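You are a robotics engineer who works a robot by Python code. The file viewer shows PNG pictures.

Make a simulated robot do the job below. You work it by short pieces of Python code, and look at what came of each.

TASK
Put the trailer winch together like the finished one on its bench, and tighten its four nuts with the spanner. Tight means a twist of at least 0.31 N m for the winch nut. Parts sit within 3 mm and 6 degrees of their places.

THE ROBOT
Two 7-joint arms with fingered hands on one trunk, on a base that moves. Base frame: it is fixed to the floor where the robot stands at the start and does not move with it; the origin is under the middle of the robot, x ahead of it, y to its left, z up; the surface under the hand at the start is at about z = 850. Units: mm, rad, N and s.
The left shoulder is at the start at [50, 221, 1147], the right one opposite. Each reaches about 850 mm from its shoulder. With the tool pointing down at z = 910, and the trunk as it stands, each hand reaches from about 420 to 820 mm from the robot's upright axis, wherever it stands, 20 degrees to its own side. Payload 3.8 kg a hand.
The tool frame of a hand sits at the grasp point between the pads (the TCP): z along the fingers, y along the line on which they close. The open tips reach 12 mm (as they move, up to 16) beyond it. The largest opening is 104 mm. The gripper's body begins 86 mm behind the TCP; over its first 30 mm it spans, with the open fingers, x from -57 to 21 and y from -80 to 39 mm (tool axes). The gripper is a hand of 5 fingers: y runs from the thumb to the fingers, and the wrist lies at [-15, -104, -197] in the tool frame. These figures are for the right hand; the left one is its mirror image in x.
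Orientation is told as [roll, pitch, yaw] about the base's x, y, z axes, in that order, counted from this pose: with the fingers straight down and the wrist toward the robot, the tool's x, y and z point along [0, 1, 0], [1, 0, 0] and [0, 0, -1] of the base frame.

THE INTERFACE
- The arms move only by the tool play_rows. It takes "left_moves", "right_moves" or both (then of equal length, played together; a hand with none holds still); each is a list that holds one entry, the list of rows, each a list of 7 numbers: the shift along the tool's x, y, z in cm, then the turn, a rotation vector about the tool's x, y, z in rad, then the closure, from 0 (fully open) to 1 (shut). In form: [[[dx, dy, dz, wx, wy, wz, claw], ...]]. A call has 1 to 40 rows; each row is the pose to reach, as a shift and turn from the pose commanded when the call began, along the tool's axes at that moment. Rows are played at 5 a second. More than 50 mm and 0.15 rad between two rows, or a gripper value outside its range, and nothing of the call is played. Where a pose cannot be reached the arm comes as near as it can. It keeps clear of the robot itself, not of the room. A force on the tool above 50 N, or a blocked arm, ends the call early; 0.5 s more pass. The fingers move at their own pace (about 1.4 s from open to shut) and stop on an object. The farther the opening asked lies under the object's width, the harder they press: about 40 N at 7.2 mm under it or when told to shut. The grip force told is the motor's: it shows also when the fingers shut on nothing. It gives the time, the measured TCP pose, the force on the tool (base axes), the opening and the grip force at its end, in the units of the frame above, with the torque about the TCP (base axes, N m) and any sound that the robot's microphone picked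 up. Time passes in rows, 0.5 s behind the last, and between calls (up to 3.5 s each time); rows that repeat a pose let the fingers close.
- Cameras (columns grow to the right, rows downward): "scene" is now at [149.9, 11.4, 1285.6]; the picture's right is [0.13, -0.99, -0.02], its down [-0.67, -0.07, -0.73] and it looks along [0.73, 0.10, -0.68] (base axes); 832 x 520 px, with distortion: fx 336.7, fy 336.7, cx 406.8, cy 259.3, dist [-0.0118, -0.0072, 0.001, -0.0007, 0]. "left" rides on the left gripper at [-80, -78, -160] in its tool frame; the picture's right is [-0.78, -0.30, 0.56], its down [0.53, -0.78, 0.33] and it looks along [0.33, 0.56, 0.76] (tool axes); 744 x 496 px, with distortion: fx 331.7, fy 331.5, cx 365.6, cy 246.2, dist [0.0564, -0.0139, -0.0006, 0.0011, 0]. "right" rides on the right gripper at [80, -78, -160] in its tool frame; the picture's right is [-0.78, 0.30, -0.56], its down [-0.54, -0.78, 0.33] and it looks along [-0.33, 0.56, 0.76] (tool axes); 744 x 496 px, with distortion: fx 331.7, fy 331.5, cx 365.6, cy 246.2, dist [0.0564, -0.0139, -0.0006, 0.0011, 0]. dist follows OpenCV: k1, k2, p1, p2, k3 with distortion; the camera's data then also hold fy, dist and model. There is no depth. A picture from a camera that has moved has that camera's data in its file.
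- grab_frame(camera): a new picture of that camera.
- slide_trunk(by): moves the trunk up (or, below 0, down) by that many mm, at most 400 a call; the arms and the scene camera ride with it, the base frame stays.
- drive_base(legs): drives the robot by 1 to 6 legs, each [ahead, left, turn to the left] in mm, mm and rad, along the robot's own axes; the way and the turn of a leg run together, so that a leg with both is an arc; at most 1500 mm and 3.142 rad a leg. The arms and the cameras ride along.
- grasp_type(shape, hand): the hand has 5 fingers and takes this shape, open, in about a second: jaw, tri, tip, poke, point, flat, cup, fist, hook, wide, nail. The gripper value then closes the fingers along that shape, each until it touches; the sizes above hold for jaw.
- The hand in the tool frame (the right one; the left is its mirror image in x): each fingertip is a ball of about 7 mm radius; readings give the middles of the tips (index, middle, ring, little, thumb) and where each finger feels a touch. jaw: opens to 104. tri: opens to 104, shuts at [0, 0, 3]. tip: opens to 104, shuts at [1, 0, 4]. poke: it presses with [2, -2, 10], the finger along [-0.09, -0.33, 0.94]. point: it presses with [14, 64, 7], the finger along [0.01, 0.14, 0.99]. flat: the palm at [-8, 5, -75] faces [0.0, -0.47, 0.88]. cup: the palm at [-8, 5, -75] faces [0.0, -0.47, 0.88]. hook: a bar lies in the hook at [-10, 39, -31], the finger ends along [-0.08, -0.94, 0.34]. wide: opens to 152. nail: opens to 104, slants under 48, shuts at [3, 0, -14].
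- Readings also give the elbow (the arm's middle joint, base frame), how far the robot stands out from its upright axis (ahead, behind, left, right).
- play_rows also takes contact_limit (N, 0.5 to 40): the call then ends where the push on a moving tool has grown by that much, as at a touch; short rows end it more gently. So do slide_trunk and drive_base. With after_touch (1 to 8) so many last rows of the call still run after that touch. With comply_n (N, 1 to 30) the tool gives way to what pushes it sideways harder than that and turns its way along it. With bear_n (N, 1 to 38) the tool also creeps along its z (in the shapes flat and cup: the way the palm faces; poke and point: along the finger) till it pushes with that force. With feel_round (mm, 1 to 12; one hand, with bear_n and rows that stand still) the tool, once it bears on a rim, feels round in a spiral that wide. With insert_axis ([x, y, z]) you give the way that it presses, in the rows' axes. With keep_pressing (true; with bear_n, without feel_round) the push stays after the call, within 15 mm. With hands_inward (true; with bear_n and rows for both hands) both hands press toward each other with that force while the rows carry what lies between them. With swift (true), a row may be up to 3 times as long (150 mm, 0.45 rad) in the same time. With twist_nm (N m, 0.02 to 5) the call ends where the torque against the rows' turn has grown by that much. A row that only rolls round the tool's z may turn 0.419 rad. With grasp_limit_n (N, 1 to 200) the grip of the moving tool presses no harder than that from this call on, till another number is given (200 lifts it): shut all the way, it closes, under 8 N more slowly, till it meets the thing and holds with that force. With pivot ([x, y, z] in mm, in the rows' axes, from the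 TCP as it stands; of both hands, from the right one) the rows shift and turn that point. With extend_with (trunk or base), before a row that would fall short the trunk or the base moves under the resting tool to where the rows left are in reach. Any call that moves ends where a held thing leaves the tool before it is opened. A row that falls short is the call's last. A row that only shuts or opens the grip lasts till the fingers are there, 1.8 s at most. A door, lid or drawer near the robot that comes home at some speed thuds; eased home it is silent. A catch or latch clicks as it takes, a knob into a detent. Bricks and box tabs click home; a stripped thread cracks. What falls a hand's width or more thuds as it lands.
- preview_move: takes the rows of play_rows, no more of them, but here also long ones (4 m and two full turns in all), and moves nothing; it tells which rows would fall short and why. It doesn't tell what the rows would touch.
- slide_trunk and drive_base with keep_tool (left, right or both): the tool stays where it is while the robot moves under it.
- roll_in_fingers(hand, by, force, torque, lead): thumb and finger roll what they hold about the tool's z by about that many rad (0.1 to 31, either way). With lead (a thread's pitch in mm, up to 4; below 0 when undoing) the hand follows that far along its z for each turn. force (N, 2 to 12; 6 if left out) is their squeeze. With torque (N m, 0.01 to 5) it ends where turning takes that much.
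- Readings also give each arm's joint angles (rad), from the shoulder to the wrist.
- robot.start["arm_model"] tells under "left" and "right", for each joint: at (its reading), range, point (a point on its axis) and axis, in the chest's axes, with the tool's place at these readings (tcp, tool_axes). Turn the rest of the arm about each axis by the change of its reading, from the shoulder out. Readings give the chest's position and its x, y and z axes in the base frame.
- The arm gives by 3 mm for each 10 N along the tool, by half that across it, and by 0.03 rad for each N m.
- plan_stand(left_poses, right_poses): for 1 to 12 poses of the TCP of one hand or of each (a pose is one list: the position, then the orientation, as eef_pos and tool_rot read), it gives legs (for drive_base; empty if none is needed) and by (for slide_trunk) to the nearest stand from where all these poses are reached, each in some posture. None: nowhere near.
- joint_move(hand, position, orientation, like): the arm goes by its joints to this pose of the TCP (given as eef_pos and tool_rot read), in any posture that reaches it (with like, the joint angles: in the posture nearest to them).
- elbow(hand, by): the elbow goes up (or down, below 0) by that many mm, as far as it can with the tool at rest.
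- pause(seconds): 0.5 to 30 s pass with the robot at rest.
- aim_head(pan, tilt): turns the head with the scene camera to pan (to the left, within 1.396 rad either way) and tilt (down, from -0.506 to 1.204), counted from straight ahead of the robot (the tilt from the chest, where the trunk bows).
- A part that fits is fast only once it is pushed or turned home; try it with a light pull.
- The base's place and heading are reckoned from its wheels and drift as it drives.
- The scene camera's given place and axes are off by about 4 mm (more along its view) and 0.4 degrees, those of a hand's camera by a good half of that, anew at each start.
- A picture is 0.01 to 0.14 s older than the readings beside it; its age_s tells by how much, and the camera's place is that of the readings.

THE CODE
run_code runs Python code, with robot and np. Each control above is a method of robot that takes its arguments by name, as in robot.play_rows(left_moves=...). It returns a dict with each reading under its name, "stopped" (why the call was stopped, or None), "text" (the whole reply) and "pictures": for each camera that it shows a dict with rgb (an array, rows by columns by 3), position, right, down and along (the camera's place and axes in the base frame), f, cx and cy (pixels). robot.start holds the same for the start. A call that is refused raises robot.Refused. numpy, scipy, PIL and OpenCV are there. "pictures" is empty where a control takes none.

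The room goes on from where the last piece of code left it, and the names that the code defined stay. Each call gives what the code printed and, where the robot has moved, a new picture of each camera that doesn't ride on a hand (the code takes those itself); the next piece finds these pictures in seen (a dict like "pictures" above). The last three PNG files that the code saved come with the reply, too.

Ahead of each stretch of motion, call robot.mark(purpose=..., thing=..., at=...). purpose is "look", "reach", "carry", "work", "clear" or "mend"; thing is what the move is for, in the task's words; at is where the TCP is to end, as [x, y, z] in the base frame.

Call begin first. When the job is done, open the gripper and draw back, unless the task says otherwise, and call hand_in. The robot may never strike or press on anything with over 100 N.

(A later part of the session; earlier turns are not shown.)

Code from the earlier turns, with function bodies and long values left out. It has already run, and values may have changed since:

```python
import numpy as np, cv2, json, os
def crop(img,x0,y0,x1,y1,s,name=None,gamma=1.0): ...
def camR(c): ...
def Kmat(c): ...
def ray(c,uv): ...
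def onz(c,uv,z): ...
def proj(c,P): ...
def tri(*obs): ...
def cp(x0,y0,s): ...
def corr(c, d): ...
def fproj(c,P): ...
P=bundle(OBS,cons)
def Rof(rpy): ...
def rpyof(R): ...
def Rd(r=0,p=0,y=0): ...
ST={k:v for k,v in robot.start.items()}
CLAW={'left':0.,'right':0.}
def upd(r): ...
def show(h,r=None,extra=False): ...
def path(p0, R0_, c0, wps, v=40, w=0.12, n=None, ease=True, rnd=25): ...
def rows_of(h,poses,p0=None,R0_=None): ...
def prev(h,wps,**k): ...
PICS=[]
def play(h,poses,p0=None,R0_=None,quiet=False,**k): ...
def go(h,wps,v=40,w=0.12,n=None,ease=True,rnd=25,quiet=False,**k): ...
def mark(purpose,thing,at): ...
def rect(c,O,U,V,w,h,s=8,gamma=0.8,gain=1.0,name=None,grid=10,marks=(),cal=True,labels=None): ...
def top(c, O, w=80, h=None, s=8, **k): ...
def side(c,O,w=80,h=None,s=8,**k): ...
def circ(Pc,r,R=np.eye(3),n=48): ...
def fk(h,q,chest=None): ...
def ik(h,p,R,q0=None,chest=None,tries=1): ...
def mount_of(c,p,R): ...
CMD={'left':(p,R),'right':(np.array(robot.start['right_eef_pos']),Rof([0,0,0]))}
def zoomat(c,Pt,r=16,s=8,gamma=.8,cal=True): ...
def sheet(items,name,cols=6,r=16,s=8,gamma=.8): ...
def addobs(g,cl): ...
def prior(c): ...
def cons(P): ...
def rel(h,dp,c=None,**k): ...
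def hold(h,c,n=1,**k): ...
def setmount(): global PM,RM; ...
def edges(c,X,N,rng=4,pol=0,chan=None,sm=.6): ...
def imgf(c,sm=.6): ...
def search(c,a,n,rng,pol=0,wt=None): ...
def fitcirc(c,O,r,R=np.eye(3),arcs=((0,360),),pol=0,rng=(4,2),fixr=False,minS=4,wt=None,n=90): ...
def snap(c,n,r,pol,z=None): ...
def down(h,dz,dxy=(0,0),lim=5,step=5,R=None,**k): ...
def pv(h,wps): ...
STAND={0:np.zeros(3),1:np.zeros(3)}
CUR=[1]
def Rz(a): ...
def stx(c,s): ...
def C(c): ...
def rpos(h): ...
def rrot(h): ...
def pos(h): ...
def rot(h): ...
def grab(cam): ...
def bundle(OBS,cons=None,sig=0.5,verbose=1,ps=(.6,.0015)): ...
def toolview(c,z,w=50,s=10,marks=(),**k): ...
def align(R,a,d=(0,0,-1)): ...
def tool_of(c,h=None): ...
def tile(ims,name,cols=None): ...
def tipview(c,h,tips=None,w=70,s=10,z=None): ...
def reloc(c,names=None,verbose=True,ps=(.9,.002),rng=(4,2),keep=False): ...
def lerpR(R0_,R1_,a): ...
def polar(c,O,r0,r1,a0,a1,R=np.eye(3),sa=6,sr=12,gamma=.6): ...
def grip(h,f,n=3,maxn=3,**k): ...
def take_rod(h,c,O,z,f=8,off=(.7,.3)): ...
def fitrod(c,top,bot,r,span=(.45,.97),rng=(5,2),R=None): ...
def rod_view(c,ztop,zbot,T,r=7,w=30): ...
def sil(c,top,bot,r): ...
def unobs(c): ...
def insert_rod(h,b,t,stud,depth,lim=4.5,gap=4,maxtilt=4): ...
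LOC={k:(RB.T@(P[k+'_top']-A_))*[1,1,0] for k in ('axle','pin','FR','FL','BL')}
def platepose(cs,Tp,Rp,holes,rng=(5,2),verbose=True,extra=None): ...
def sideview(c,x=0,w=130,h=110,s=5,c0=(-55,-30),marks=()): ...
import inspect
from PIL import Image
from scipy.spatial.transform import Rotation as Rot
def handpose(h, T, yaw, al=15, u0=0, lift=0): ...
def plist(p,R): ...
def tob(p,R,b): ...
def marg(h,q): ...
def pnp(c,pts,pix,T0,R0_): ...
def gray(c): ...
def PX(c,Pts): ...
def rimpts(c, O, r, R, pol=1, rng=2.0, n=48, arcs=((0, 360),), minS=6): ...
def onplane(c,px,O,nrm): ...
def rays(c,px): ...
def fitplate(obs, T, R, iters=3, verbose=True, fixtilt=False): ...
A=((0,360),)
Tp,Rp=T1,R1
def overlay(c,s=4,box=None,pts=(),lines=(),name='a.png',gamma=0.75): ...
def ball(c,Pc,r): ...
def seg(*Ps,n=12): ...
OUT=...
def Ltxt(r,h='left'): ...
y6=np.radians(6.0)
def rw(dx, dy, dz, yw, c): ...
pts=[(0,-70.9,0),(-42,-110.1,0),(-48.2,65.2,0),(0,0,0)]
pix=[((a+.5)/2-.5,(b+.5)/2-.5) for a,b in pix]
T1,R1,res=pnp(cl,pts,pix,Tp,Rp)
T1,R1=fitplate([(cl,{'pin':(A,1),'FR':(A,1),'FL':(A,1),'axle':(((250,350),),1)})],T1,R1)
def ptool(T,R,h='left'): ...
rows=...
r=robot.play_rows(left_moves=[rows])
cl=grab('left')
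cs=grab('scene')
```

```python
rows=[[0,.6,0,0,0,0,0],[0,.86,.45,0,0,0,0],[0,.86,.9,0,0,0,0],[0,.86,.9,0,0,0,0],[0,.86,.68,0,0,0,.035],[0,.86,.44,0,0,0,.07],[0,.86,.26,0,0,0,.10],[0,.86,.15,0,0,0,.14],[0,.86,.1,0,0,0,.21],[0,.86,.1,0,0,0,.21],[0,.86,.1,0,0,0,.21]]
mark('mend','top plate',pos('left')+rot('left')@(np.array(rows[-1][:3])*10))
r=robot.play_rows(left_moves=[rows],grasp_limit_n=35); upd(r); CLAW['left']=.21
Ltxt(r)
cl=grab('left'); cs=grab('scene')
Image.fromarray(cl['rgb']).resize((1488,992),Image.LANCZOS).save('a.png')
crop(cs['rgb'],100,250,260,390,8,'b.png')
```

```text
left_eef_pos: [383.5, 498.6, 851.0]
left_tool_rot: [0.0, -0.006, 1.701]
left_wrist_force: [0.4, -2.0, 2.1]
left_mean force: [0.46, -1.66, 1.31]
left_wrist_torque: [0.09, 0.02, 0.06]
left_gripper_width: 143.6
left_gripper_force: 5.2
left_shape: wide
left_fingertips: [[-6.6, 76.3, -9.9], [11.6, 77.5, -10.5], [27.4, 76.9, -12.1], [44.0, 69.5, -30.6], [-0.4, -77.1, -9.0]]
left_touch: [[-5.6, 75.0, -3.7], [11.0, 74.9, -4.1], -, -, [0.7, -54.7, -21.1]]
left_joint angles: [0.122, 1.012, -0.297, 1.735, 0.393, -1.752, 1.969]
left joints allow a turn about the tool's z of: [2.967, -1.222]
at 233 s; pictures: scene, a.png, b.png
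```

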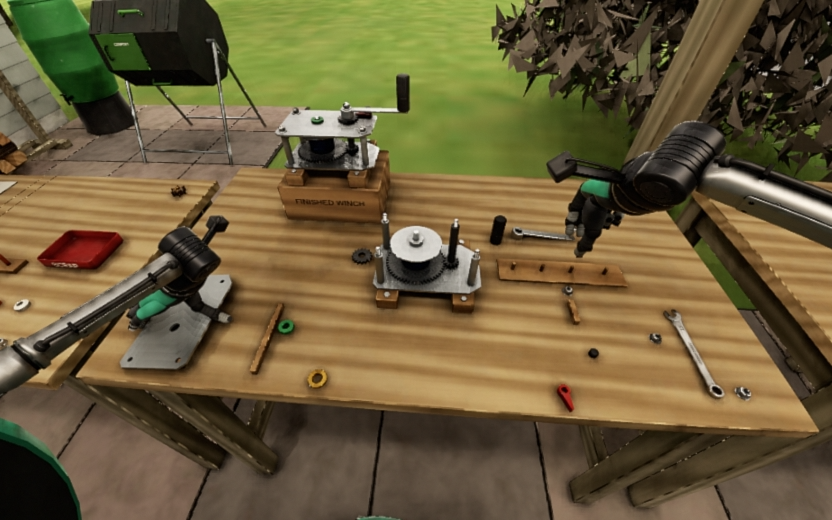

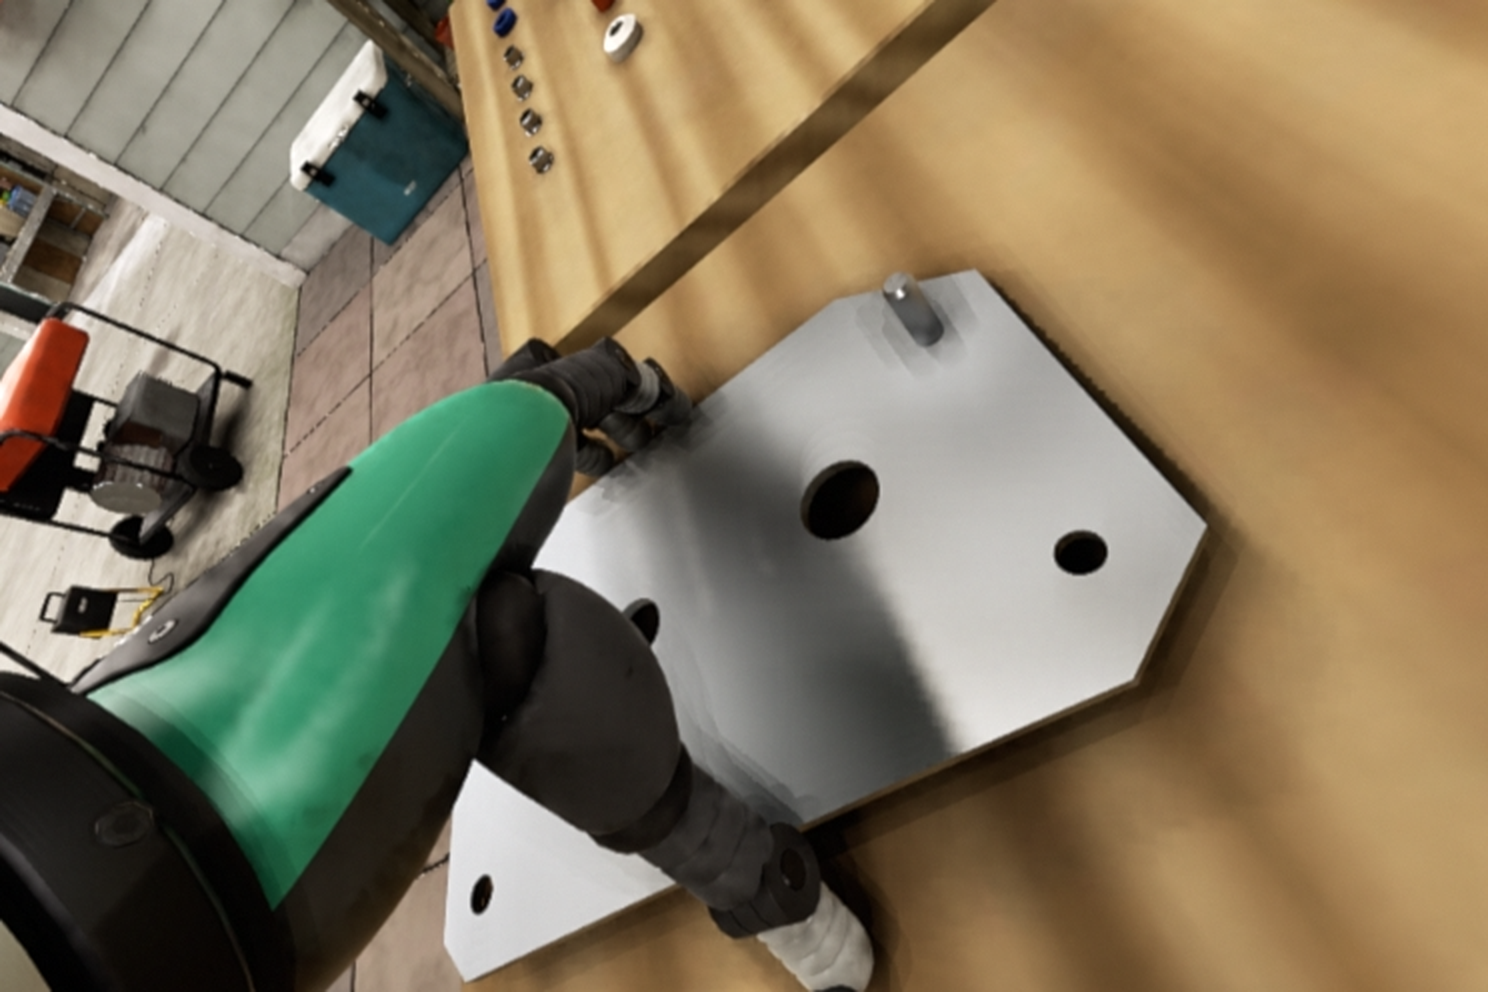

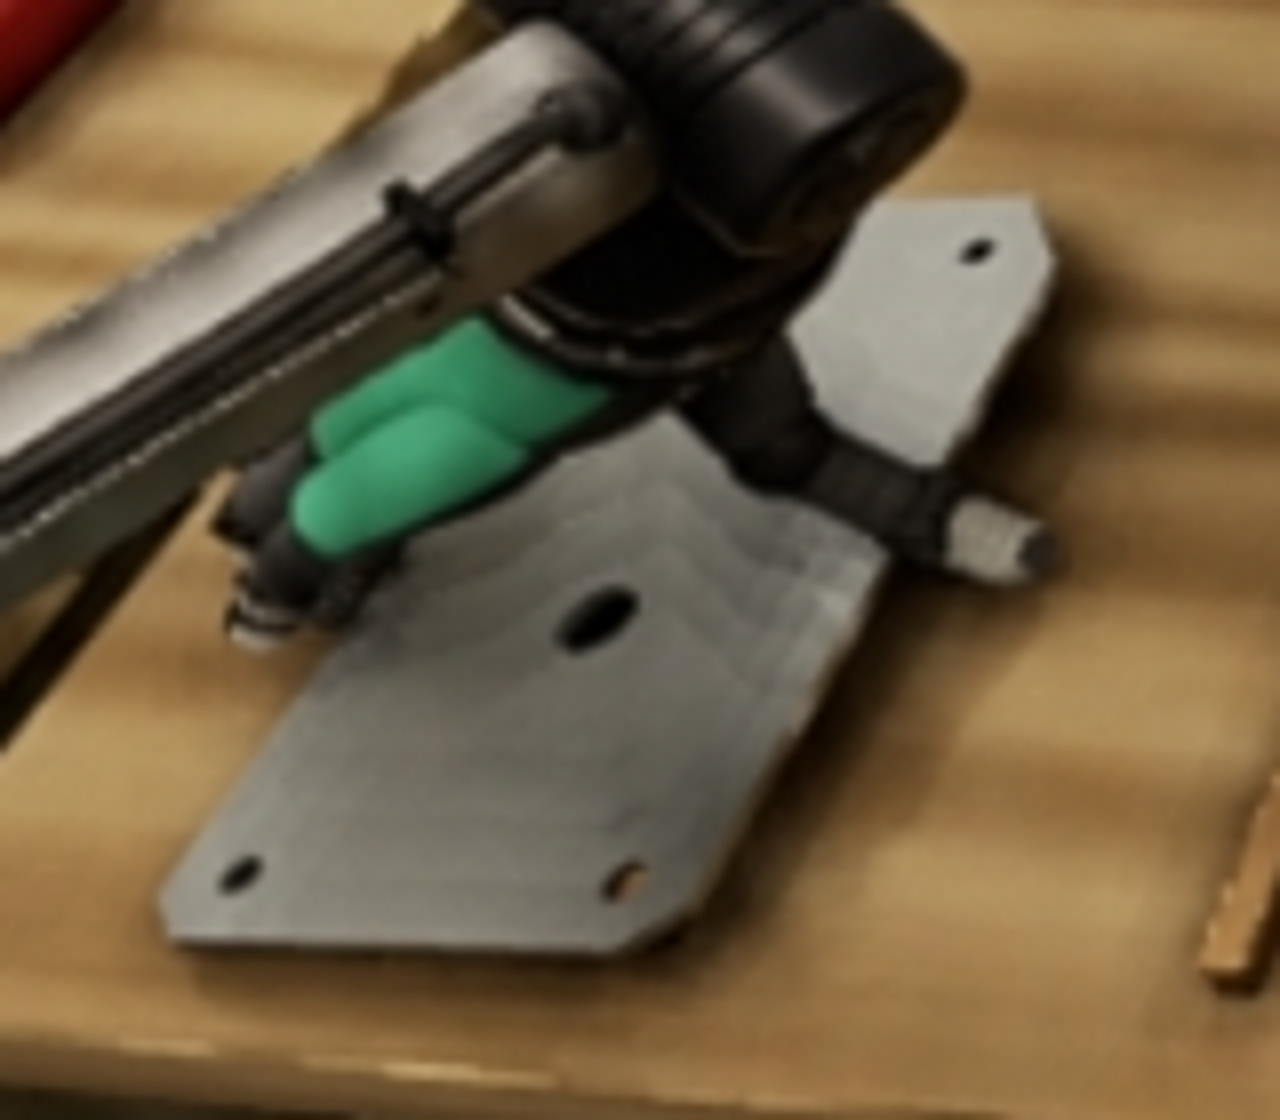

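```python
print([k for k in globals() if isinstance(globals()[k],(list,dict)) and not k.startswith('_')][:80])
pix=[(840,500),(1081,552),(482,894),(637,627)]
pix=[((a+.5)/2-.5,(b+.5)/2-.5) for a,b in pix]
T1,R1,res=pnp(cl,pts,pix,T1,R1)
T1,R1=fitplate([(cl,{'pin':(A,1),'FR':(A,1),'FL':(A,1)})],T1,R1)
ptool(T1,R1); Tp,Rp=T1,R1
i1=overlay(cs,10,(150,290,320,390),[],[],'b.png',gamma=0.7)
i2=overlay(cl,10,(220,425,270,470),[],[],None,gamma=0.5)
i3=overlay(cl,10,(395,225,445,270),[],[],None,gamma=0.4)
i4=overlay(cl,10,(515,255,565,300),[],[],None,gamma=0.4)
Image.fromarray(np.hstack([i2,i3,i4])).save('a.png')
```

```text
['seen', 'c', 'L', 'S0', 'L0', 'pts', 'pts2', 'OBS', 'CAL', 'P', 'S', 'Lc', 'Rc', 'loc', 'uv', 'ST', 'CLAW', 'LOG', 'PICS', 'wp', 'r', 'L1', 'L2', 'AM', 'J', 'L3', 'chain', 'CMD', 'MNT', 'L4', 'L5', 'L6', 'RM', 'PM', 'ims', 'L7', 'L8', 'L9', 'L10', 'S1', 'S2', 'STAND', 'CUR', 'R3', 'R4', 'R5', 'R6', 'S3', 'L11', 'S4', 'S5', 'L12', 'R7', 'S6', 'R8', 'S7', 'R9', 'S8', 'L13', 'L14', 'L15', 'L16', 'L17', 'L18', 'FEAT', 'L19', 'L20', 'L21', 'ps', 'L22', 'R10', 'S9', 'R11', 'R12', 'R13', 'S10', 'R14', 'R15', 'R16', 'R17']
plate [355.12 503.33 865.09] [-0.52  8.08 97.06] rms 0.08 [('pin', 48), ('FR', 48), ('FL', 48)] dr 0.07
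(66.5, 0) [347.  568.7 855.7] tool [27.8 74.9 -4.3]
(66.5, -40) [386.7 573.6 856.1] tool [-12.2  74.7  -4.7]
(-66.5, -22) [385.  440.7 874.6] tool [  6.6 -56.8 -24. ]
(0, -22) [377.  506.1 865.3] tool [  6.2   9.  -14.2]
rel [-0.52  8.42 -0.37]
at 233 s; pictures: b.png, a.png
```

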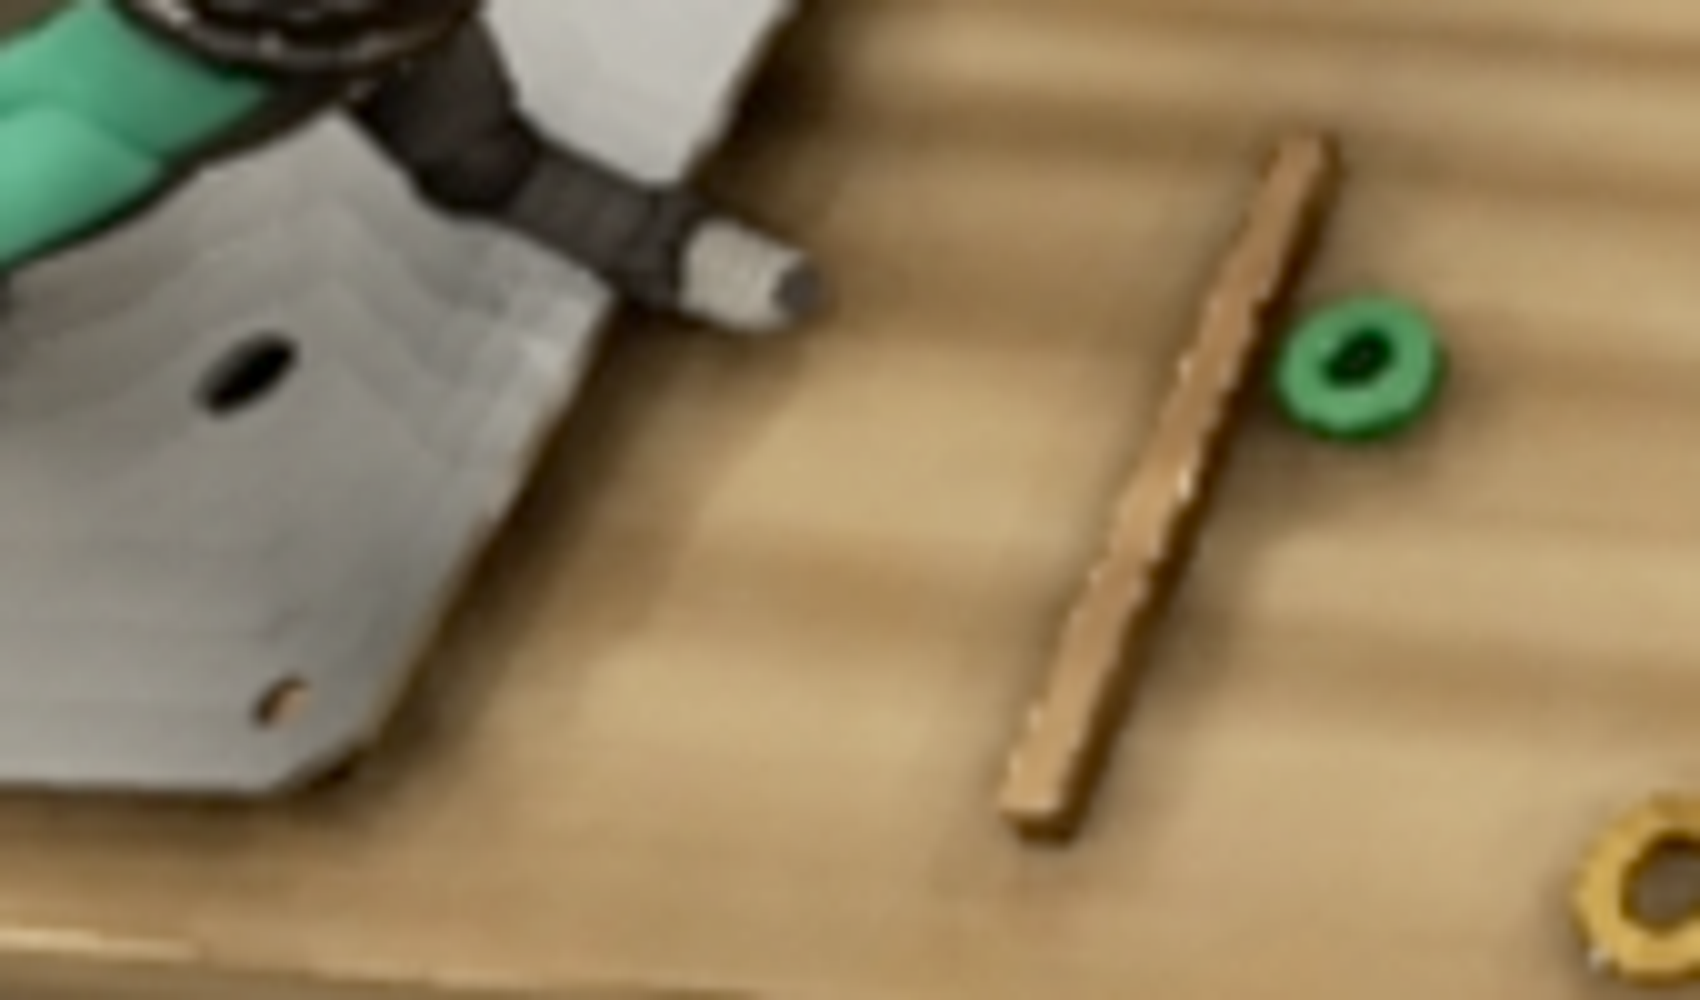

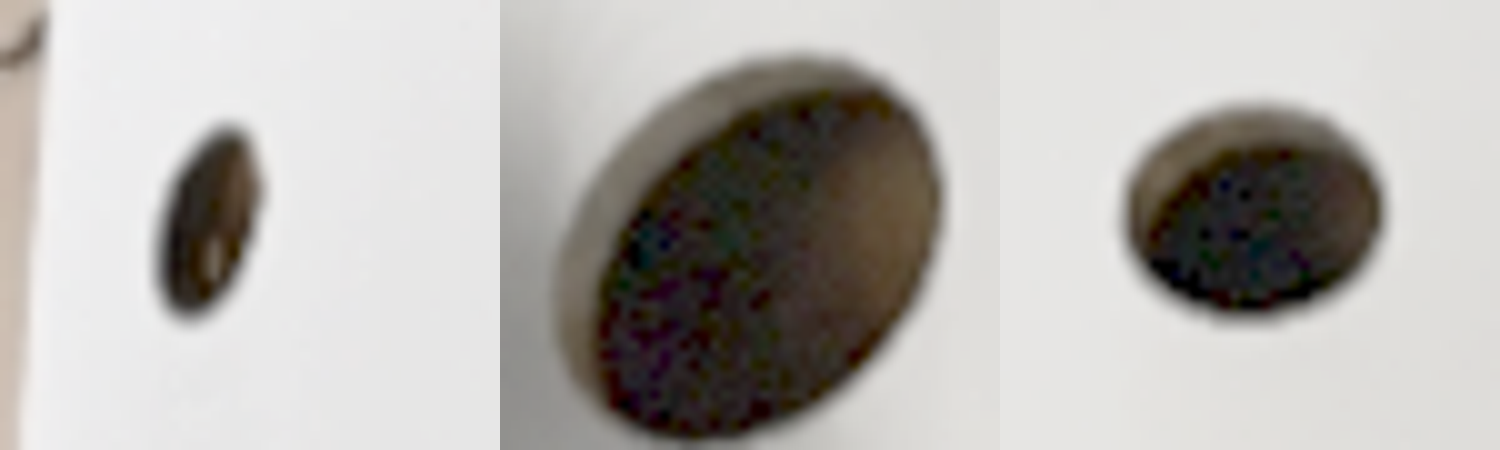

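```python
print(type(PICS),len(PICS))
items=list(PICS.items()) if isinstance(PICS,dict) else list(enumerate(PICS))
B0=np.array([380,335,857.])
sel=[]
for k,c in items:
    if c['cam']=='scene': continue
    cc=C(c); d=B0-np.array(cc['position']); 
    if d@np.array(cc['along'])<0.6*np.linalg.norm(d): continue
    px=PX(c,B0)[0]
    if 0<px[0]<744 and 0<px[1]<496: sel.append(k); print(k,c['cam'],np.round(cc['position']),px.round(),round(np.linalg.norm(d)))
for z in (855,860,865):
    print(z,[onz(cs,((x+.5)/10-.5+150,(y+.5)/10-.5+290),z).round(1) for x,y in ((1003,808),(1062,812),(1283,133),(1330,137))])
print('foot',[onz(cs,((x+.5)/10-.5+150,(y+.5)/10-.5+290),849.4).round(1) for x,y in ((1020,838),(1072,840))])
```

```text
<class 'list'> 101
855 [array([305.5, 331.9, 855. ]), array([306.8, 321.8, 855. ]), array([445.6, 350.3, 855. ]), array([446.4, 340.7, 855. ])]
860 [array([303.6, 329. , 860. ]), array([304.9, 318.9, 860. ]), array([442.3, 347.2, 860. ]), array([443.2, 337.6, 860. ])]
865 [array([301.7, 326. , 865. ]), array([302.9, 316. , 865. ]), array([439.1, 344. , 865. ]), array([440. , 334.6, 865. ])]
foot [array([303.2, 329.7, 849.4]), array([304.7, 320.8, 849.4])]
at 233 s; pictures: none, as the robot has not moved
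```

```python
AL=20
def handpose(h,T,yaw,al=AL,u0=-11,gap=0,z=None):
    Rzz=Rot.from_euler('z',yaw,degrees=True).as_matrix()
    s=1 if h=='left' else -1
    v=(80+7.5+gap) if h=='left' else (-129-7.5-gap)
    R=Rzz@Rot.from_euler('x',-s*al,degrees=True).as_matrix()@Rd(0,0,0)
    p=np.array(T,float)+Rzz@np.array([u0,v,0])
    if z is not None: p[2]=z
    return p,R
qL=np.array(ST['left_joint angles']);qR=np.array(ST['right_joint angles'])
for b in [(0,0,55),(0,0,65),(20,40,55),(20,60,55),(30,60,60),(0,100,55),(20,100,55),(20,100,60),(40,100,60),(40,60,65)]:
    s=str(b)
    for z in (858,1025):
        for h,q0 in (('left',qL),('right',qR)):
            p,R=tob(*handpose(h,Tp,97,gap=8,z=z),b)
            e,q=ik(h,p,R,q0)
            s+=f' | {h[0]}{z} e{e:.1f} m{marg(h,q):.2f} q4 {q[3]:.2f} q6 {q[5]:.2f} q7 {q[6]:.2f}'
    print(s)
s='final'
for z in (955,1025):
    for h,q0 in (('left',qL),('right',qR)):
        p,R=handpose(h,P['axle_top'],7.25,z=z); e,q=ik(h,p,R,q0)
        s+=f' | {h[0]}{z} e{e:.1f} m{marg(h,q):.2f} q4 {q[3]:.2f} q6 {q[5]:.2f} q7 {q[6]:.2f}'
print(s)
print(STAND,CUR, CMD.keys())
```

```text
(0, 0, 55) | l858 e0.0 m0.59 q4 1.61 q6 -1.42 q7 1.85 | r858 e56.0 m0.16 q4 0.19 q6 -0.92 q7 -0.89 | l1025 e0.0 m0.26 q4 1.84 q6 -1.75 q7 1.80 | r1025 e29.0 m0.16 q4 0.19 q6 -1.18 q7 -0.70
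(0, 0, 65) | l858 e0.0 m0.58 q4 1.44 q6 -1.35 q7 1.72 | r858 e26.4 m0.16 q4 0.19 q6 -0.98 q7 -0.91 | l1025 e0.0 m0.37 q4 1.67 q6 -1.64 q7 1.81 | r1025 e0.0 m0.30 q4 0.34 q6 -1.27 q7 -0.64
(20, 40, 55) | l858 e0.0 m0.50 q4 1.77 q6 -1.50 q7 1.85 | r858 e21.7 m0.16 q4 0.19 q6 -0.98 q7 -0.91 | l1025 e0.0 m0.25 q4 1.99 q6 -1.76 q7 2.05 | r1025 e0.0 m0.47 q4 0.51 q6 -1.26 q7 -0.55
(20, 60, 55) | l858 e0.0 m0.47 q4 1.80 q6 -1.54 q7 1.87 | r858 e9.5 m0.16 q4 0.19 q6 -1.03 q7 -0.93 | l1025 e0.0 m0.24 q4 2.03 q6 -1.76 q7 2.16 | r1025 e0.0 m0.71 q4 0.74 q6 -1.23 q7 -0.46
(30, 60, 60) | l858 e0.0 m0.49 q4 1.77 q6 -1.51 q7 1.87 | r858 e0.0 m0.55 q4 0.59 q6 -1.01 q7 -0.71 | l1025 e0.0 m0.25 q4 1.99 q6 -1.76 q7 2.08 | r1025 e0.0 m0.82 q4 0.99 q6 -1.19 q7 -0.34
(0, 100, 55) | l858 e0.0 m0.40 q4 1.79 q6 -1.61 q7 1.90 | r858 e0.0 m0.39 q4 0.43 q6 -1.10 q7 -0.85 | l1025 e0.0 m0.24 q4 2.01 q6 -1.76 q7 2.34 | r1025 e0.0 m0.76 q4 0.92 q6 -1.25 q7 -0.44
(20, 100, 55) | l858 e0.0 m0.39 q4 1.86 q6 -1.62 q7 1.92 | r858 e0.0 m0.62 q4 0.66 q6 -0.98 q7 -0.73 | l1025 e0.0 m0.24 q4 2.09 q6 -1.76 q7 2.36 | r1025 e0.0 m0.79 q4 1.03 q6 -1.22 q7 -0.36
(20, 100, 60) | l858 e0.0 m0.42 q4 1.80 q6 -1.59 q7 1.95 | r858 e0.0 m0.82 q4 0.86 q6 -0.96 q7 -0.64 | l1025 e0.0 m0.25 q4 2.02 q6 -1.76 q7 2.28 | r1025 e0.0 m0.82 q4 1.17 q6 -1.19 q7 -0.31
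(40, 100, 60) | l858 e0.0 m0.42 q4 1.87 q6 -1.58 q7 1.85 | r858 e0.0 m0.94 q4 0.97 q6 -0.87 q7 -0.57 | l1025 e0.0 m0.25 q4 2.10 q6 -1.76 q7 2.29 | r1025 e0.0 m0.85 q4 1.25 q6 -1.15 q7 -0.24
(40, 60, 65) | l858 e0.0 m0.53 q4 1.73 q6 -1.48 q7 1.82 | r858 e0.0 m0.83 q4 0.87 q6 -0.88 q7 -0.59 | l1025 e0.0 m0.25 q4 1.96 q6 -1.75 q7 1.99 | r1025 e0.0 m0.86 q4 1.17 q6 -1.15 q7 -0.25
final | l955 e0.0 m0.72 q4 1.80 q6 -1.14 q7 0.83 | r955 e0.0 m0.98 q4 1.54 q6 -0.82 q7 1.02 | l1025 e0.0 m0.66 q4 1.85 q6 -1.32 q7 0.83 | r1025 e0.0 m0.92 q4 1.60 q6 -0.95 q7 1.00
{0: array([0., 0., 0.]), 1: array([ 0.36, -0.68,  0.  ]), 2: array([ 0.48, -0.37, -0.  ])} [2] dict_keys(['left', 'right'])
at 233 s; pictures: none, as the robot has not moved
```

```python
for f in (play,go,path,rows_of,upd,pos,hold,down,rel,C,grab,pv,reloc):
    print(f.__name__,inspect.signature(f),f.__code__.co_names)
print(CMD)
for p,R in [((310,490,950),handpose('left',Tp,90,al=10)[1]),((300,490,950),handpose('left',Tp,85,al=20)[1]),((330,495,940),handpose('left',Tp,90,al=10)[1])]:
    e,q=ik('left',np.array(p,float),R,qL); print(p,round(e,1),q.round(2))
b=(10,100,60)
pR,RR=tob(*handpose('right',Tp,97,gap=25,z=1075),b); print(pR,np.degrees(rpyof(RR)))
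e,q=ik('right',pR,RR,qR); print(e,q.round(2))
```

```text
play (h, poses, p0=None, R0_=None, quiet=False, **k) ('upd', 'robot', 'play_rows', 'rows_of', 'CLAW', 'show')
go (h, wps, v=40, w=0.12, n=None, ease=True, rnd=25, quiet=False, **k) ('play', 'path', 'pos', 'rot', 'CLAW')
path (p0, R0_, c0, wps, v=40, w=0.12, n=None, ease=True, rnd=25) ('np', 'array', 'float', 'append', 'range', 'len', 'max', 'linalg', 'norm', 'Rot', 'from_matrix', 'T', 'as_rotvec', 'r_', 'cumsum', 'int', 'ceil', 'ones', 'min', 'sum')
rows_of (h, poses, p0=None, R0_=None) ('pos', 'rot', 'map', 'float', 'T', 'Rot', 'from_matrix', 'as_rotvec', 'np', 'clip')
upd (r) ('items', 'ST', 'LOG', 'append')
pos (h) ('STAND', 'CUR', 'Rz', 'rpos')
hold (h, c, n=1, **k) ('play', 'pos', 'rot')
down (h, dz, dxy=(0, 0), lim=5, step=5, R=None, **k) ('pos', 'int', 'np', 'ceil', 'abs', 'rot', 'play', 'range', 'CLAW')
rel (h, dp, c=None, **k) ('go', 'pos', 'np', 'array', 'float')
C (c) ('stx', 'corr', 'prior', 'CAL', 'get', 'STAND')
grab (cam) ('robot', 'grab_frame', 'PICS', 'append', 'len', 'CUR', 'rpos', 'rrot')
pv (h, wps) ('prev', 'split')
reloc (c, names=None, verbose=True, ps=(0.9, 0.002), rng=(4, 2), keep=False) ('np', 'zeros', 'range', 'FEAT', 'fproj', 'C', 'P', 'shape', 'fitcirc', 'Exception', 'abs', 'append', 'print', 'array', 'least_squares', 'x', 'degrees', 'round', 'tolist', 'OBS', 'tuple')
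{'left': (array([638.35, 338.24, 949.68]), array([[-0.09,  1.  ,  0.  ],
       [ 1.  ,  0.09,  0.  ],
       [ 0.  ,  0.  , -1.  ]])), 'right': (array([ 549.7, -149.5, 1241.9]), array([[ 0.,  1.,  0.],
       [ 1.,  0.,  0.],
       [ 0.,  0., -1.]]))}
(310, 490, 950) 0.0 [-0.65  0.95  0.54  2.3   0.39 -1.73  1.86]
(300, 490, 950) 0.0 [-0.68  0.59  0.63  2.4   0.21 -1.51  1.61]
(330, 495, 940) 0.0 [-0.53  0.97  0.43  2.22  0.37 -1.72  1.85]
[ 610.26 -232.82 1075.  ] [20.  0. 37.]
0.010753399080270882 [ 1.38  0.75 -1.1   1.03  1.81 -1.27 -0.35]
at 233 s; pictures: none, as the robot has not moved
```

```python
def go2(wl,wr,v=40,w=0.12,n=None,ease=True,rnd=25,**k):
    a=path(pos('left'),rot('left'),CLAW['left'],wl,v,w,n,ease,rnd); b=path(pos('right'),rot('right'),CLAW['right'],wr,v,w,n,ease,rnd)
    n=max(len(a),len(b))
    a=path(pos('left'),rot('left'),CLAW['left'],wl,v,w,n,ease,rnd); b=path(pos('right'),rot('right'),CLAW['right'],wr,v,w,n,ease,rnd)
    return play2(a,b,**k)
def play2(a,b,**k):
    ra,rb=rows_of('left',a),rows_of('right',b)
    if k.pop('dry',False):
        return robot.preview_move(left_moves=[ra],right_moves=[rb])['text']
    r=robot.play_rows(left_moves=[ra],right_moves=[rb],**k); upd(r)
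    CLAW['left']=ra[-1][6]; CLAW['right']=rb[-1][6]
    show('left',r); show('right',r); return r
pL0,RL0=pos('left'),rot('left')
RL1=handpose('left',Tp,87,al=15)[1]
wl=[(pL0+[0,0,4],RL0,0.05),(pL0+[0,0,40],RL0,0.05),(np.array([305,490,955.]),RL1,0.25)]
wr=[(pR,RR,0.3)]
print(go2(wl,wr,dry=True))
print(rows_of('left',path(pL0,RL0,CLAW['left'],wl))[:3])
```

```text
every row is in reach
left fingertips at the last pose, as now bent (base frame): [[312.0, 567.0, 964.0], [295.0, 570.0, 960.0], [279.0, 570.0, 958.0], [258.0, 564.0, 971.0], [298.0, 415.0, 963.0]]
right fingertips at the last pose, as now bent (base frame): [[623.0, -210.0, 1076.0], [633.0, -224.0, 1069.0], [629.0, -270.0, 1119.0], [636.0, -281.0, 1122.0], [589.0, -247.0, 1073.0]]
[[5.635926247468283e-15, 0.009522035943335153, -1.5869869464381432, 0.0, 0.0, 0.0, 0.049999999999999996], [0.7961412129906335, 0.04784729642211632, -4.160937185142627, 0.001637060810260225, -0.014382736401254169, 0.009907355341362481, 0.06099514744831207], [3.077725985852834, 0.12729551832289968, -6.473357217847796, 0.0115110318416014, -0.10113255148895726, 0.06966380362031564, 0.12731263957171132]]
at 233 s; pictures: scene
```

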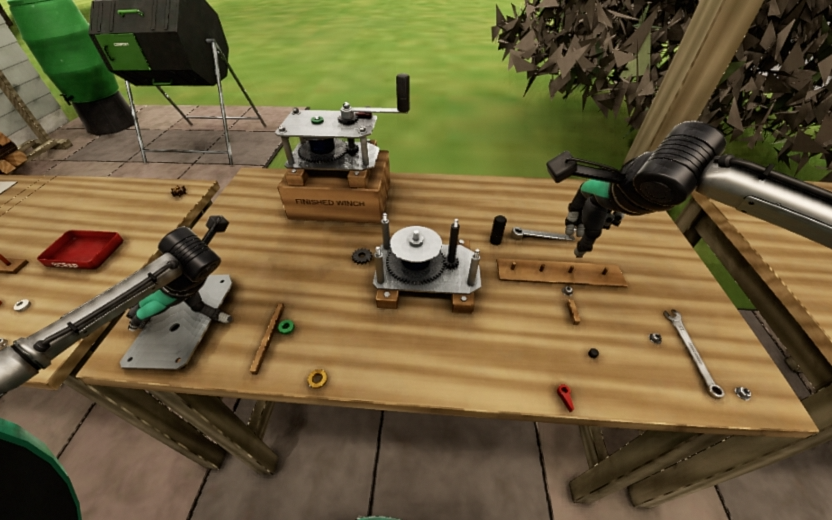

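```python
wl=[(pL0+[0,0,35],RL0,0.0),(np.array([305,490,955.]),RL1,0.3)]
b_=path(pos('right'),rot('right'),CLAW['right'],[(pR,RR,0.0)],n=9)
a_=[(pL0+[0,0,3],RL0,0.0)]+path(pL0+[0,0,3],RL0,0.0,wl,n=8)
mark('mend','top plate',[305,490,955])
play2(a_,b_)
for h in ('left','right'):
    r=robot.grasp_type(shape='tip',hand=h); upd(r); CLAW[h]=0
print(ST['left_fingertips'],ST['right_fingertips'])
cl=grab('left'); cr=grab('right')
tile([cl['rgb'],cr['rgb']],'a.png')
```

```text
left t 235.5 pos [305.1, 490.0, 954.3] rot [-14.9   0.2  86.9] F [0.0, -0.7, -0.4] T [0.0, -0.01, -0.01] w 104.7 g 0.2 stopped None
   | left joints allow a turn about the tool's z of: [4.712, -1.222]
   | right joints allow a turn about the tool's z of: [2.269, -0.524]
right t 235.5 pos [610.0, -231.9, 1075.5] rot [19.9 -0.2 37.1] F [0.5, 0.3, 0.4] T [0.01, -0.01, 0.05] w 97.1 g 0.1 stopped None
   | left joints allow a turn about the tool's z of: [4.712, -1.222]
   | right joints allow a turn about the tool's z of: [2.269, -0.524]
[[1.0, 58.4, 1.4], [9.3, -4.1, -46.6], [25.8, -7.8, -55.2], [36.1, -7.6, -61.5], [0.5, -59.8, 0.8]] [[0.5, 57.8, 2.1], [-8.7, -3.3, -46.1], [-24.9, -6.6, -55.0], [-36.2, -8.5, -61.2], [0.1, -60.1, 1.3]]
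Traceback (most recent call last):
  File "code113", line 11, in <module>
    tile([cl['rgb'],cr['rgb']],'a.png')
    ~~~~^^^^^^^^^^^^^^^^^^^^^^^^^^^^^^^
  File "code49", line 3, in tile
    cols=cols or len(ims); w=max(i.width for i in ims); h=max(i.height for i in ims); rws=(len(ims)+cols-1)//cols
                             ~~~^^^^^^^^^^^^^^^^^^^^^^
  File "code49", line 3, in <genexpr>
    cols=cols or len(ims); w=max(i.width for i in ims); h=max(i.height for i in ims); rws=(len(ims)+cols-1)//cols
                                 ^^^^^^^
AttributeError: 'numpy.ndarray' object has no attribute 'width'
at 237 s; pictures: scene
```

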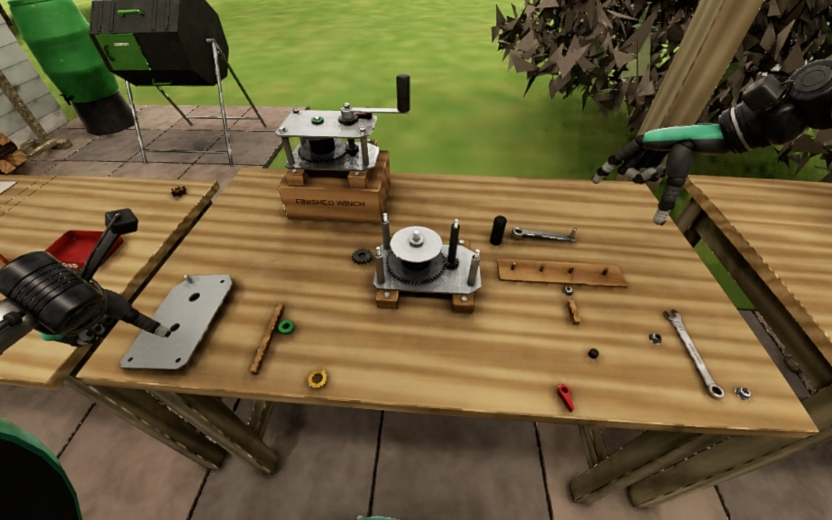

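```python
def two(a,b,name='a.png',s=1.3):
    ims=[Image.fromarray(x['rgb']) for x in (a,b)]
    ims=[i.resize((int(i.width*s),int(i.height*s)),Image.LANCZOS) for i in ims]; tile(ims,name)
two(cl,cr)
Image.fromarray(cl['rgb']).resize((1488,992),Image.LANCZOS).save('b.png')
print(ST['left_elbow'],ST['right_elbow'],ST['stands out'])
```

```text
[-87.3, 460.9, 1128.0] [249.0, -404.3, 1220.3] [680.0, 317.0, 557.0, 472.0]
at 237 s; pictures: a.png, b.png
```

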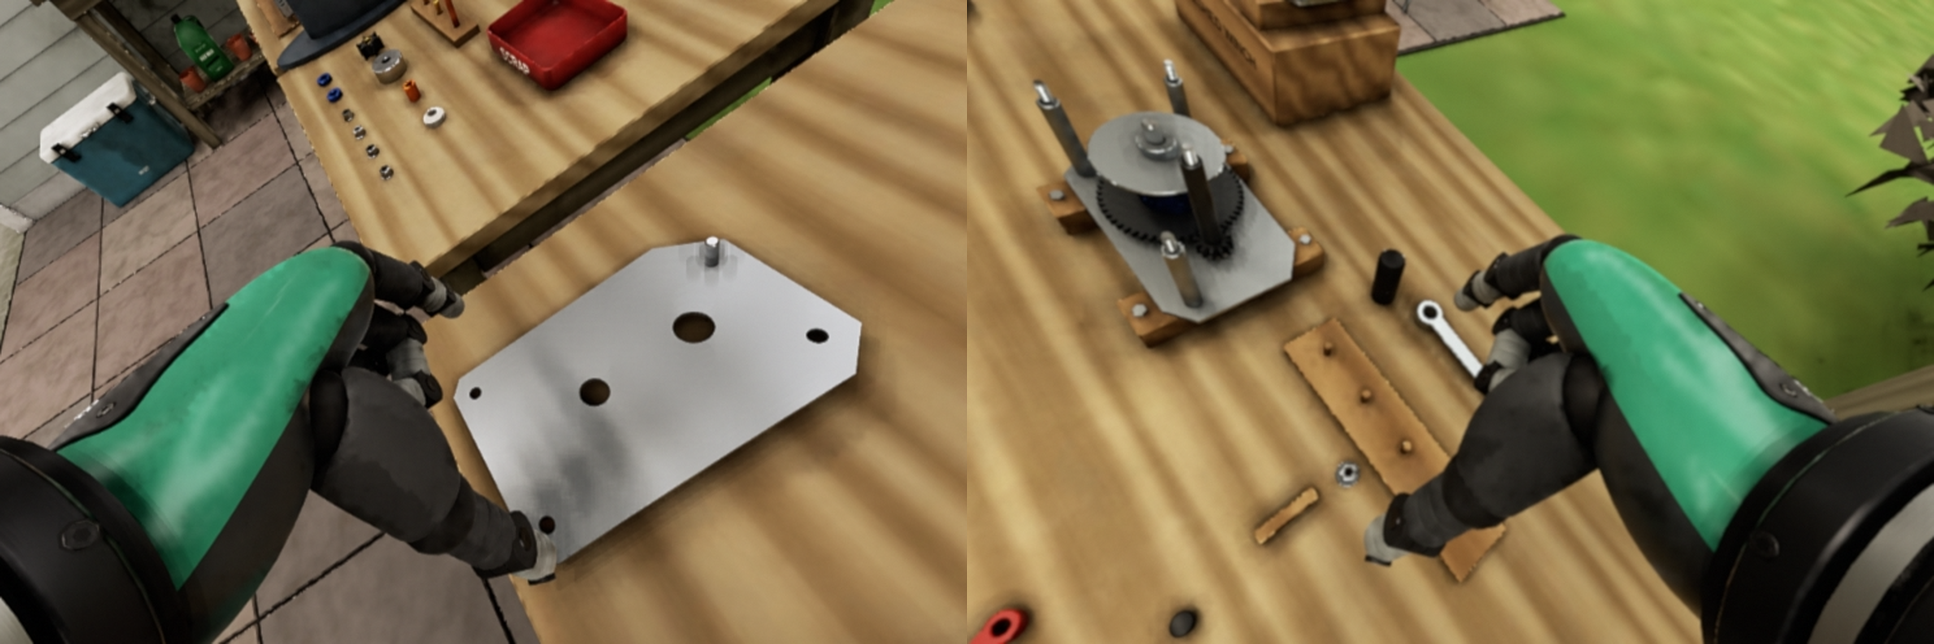

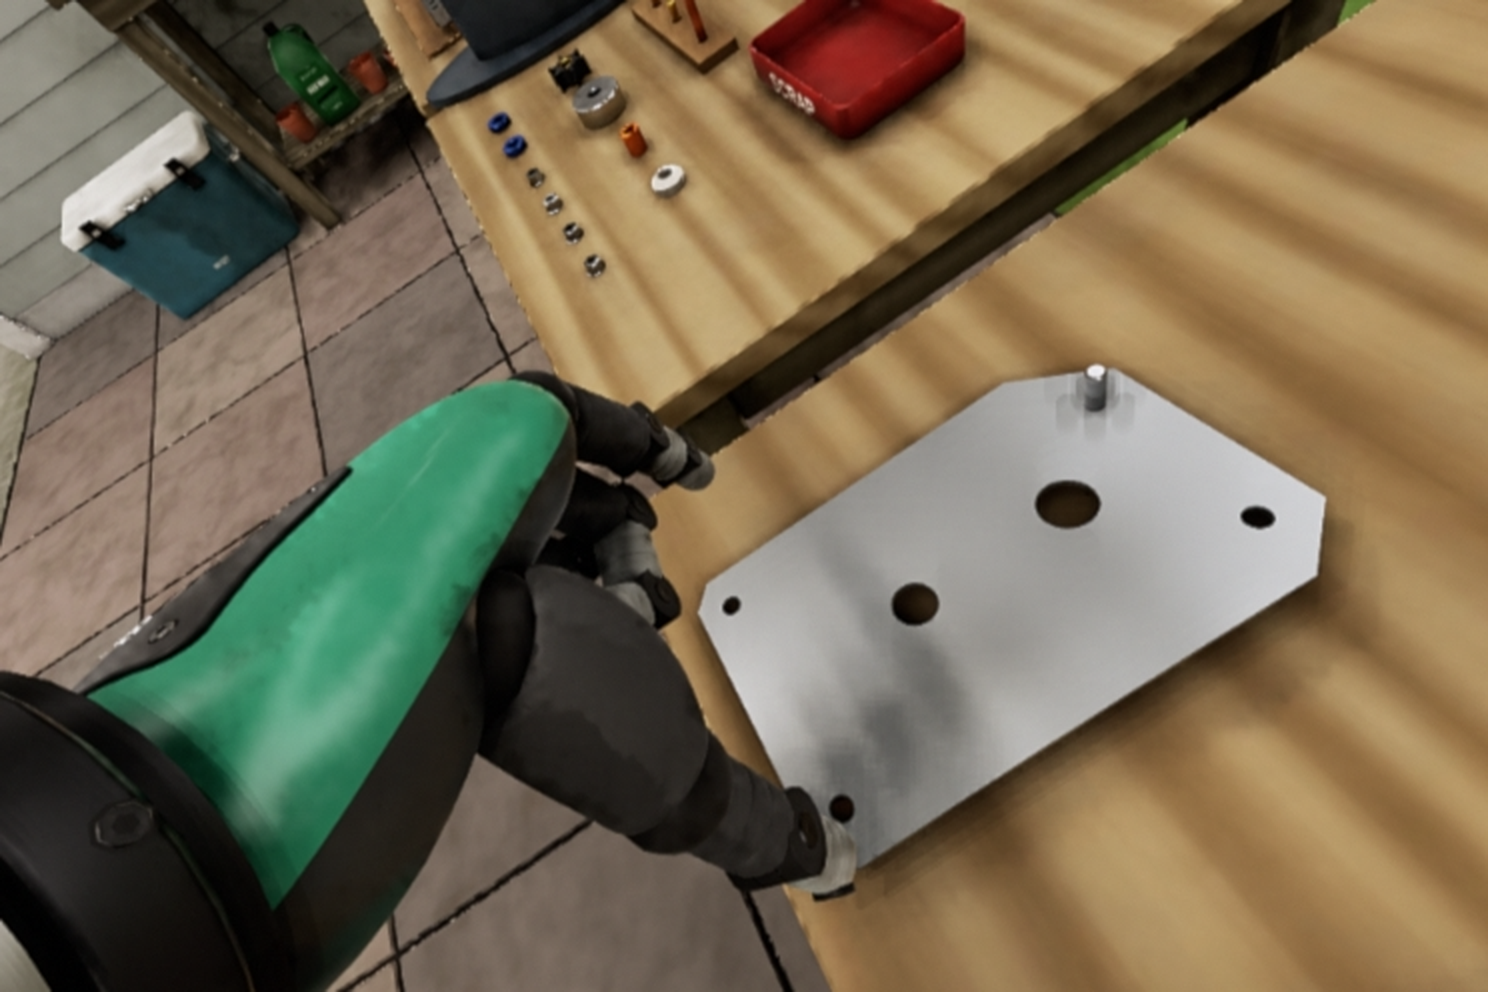

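```python
names=['pin','FR','FL','axle','BL']
pix=[(1067,504),(1258,517),(841,808),(915,604),(732,605)]
pix=[((a+.5)/2-.5,(b+.5)/2-.5) for a,b in pix]
T1,R1,res=pnp(cl,[LOC[k] for k in names],pix,Tp,Rp)
T1,R1=fitplate([(cl,{k:(A,1) for k in names})],T1,R1)
def topl(c,px,T,R,w=0):
    o,d=ray(c,px); t=((T+R[:,2]*w-o)@R[:,2])/(d@R[:,2]); return R.T@(o+t*d-T)
for q in [(1004,383),(1116,367),(1326,498),(1318,575),(862,866),(699,610),(706,585),(775,757)]:
    print(q,topl(cl,((q[0]+.5)/2-.5,(q[1]+.5)/2-.5),T1,R1).round(1))
print('pin base',topl(cl,((1095+.5)/2-.5,(402+.5)/2-.5),T1,R1).round(1))
for w in (16,18,20,22): print('pin top',w,topl(cl,((1096+.5)/2-.5,(372+.5)/2-.5),T1,R1,w).round(1))
Tp,Rp=T1,R1
for u,v in ((66.5,75),(66.5,-100),(-66.5,75),(-66.5,-100)): print((Tp+Rp@np.array([u,v,-4])).round(1))
mark('mend','top plate',[500,521,1075])
r=robot.drive_base(legs=[[55,87,1.047]],keep_tool='left'); upd(r); print(r['text'])
```

```text
plate [354.8  502.33 865.34] [-0.1   7.71 97.09] rms 0.11 [('pin', 48), ('FR', 48), ('FL', 48), ('axle', 48), ('BL', 48)] dr -0.0
(1004, 383) [ 65.9 -95.    0. ]
(1116, 367) [  39.7 -130.    -0. ]
(1326, 498) [ -48.5 -128.9    0. ]
(1318, 575) [ -66.4 -105.3   -0. ]
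(862, 866) [-66.3  68.3   0. ]
(699, 610) [55.9 79.3 -0. ]
(706, 585) [65.5 71.  -0. ]
(775, 757) [-20.2  78.2  -0. ]
pin base [  31.1 -111.9    0. ]
pin top 16 [  32.7 -113.6   16. ]
pin top 18 [  31.3 -112.4   18. ]
pin top 20 [  30.  -111.2   20. ]
pin top 22 [  28.7 -110.    22. ]
[272.3 557.9 852.3]
[446.  579.6 852.6]
[288.6 427.1 870.2]
[462.2 448.8 870.5]
time: 239.6
left_eef_pos: [306.1, 491.3, 953.7]
left_tool_rot: [-0.258, 0.003, 1.517]
left_wrist_force: [-0.4, 0.3, 0.6]
left_wrist_torque: [-0.03, 0.0, -0.03]
left_gripper_width: 90.5
left_gripper_force: 0.0
left_shape: tip
left_fingertips: [[1.0, 58.4, 1.4], [9.3, -4.1, -46.6], [25.1, -6.4, -54.8], [36.1, -7.6, -61.5], [0.5, -59.8, 0.8]]
left_joint angles: [-0.546, 1.234, 0.309, 2.314, 0.473, -1.587, 2.054]
left_elbow: [-72.2, 508.0, 1160.9]
right_eef_pos: [647.0, -120.0, 1076.5]
right_tool_rot: [0.348, -0.003, 0.803]
right_wrist_force: [-0.4, -0.2, 0.6]
right_wrist_torque: [-0.03, 0.0, 0.0]
right_gripper_width: 90.4
right_gripper_force: 0.0
right_shape: tip
right_fingertips: [[0.5, 57.8, 2.1], [-8.6, -4.6, -47.4], [-24.9, -6.6, -55.0], [-36.2, -8.5, -61.2], [0.1, -60.1, 1.3]]
right_joint angles: [1.428, 0.773, -1.196, 1.04, 1.883, -1.229, -0.367]
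right_elbow: [317.8, -349.6, 1219.4]
trunk travel left (down, up): [-324.0, 132.0]
robot x, y, heading: [9.5, 11.7, 0.158]
stands out: [680.0, 339.0, 577.0, 472.0]
chest position: [-8.2, 11.2, 1253.0]
chest axes: [[0.9867, 0.1553, -0.0476], [-0.1555, 0.9878, -0.0003], [0.047, 0.0077, 0.9989]]
head pan, tilt: [0.199, 0.75]
cut short: leg 1
at 240 s; pictures: scene
```

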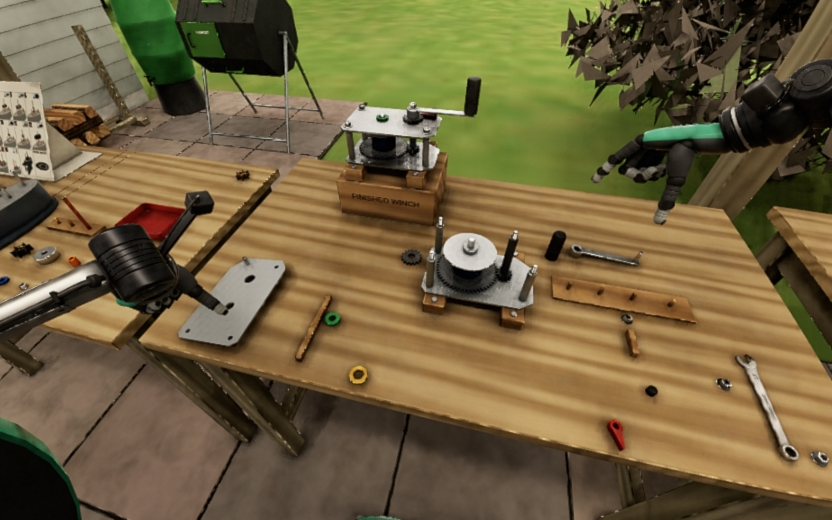

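```python
print(repr(r['stopped'])); print([k for k in r if k not in ('text','pictures')])
print(r.get('cut short'))
Image.fromarray(seen['scene']['rgb']).resize((1664,1040),Image.LANCZOS).save('a.png')
```

```text
None
['stopped', 'time', 'left_eef_pos', 'left_tool_rot', 'left_wrist_force', 'left_wrist_torque', 'left_gripper_width', 'left_gripper_force', 'left_shape', 'left_fingertips', 'left_joint angles', 'left_elbow', 'right_eef_pos', 'right_tool_rot', 'right_wrist_force', 'right_wrist_torque', 'right_gripper_width', 'right_gripper_force', 'right_shape', 'right_fingertips', 'right_joint angles', 'right_elbow', 'trunk travel left (down, up)', 'robot x, y, heading', 'stands out', 'chest position', 'chest axes', 'head pan, tilt', 'cut short']
leg 1
at 240 s; pictures: a.png
```

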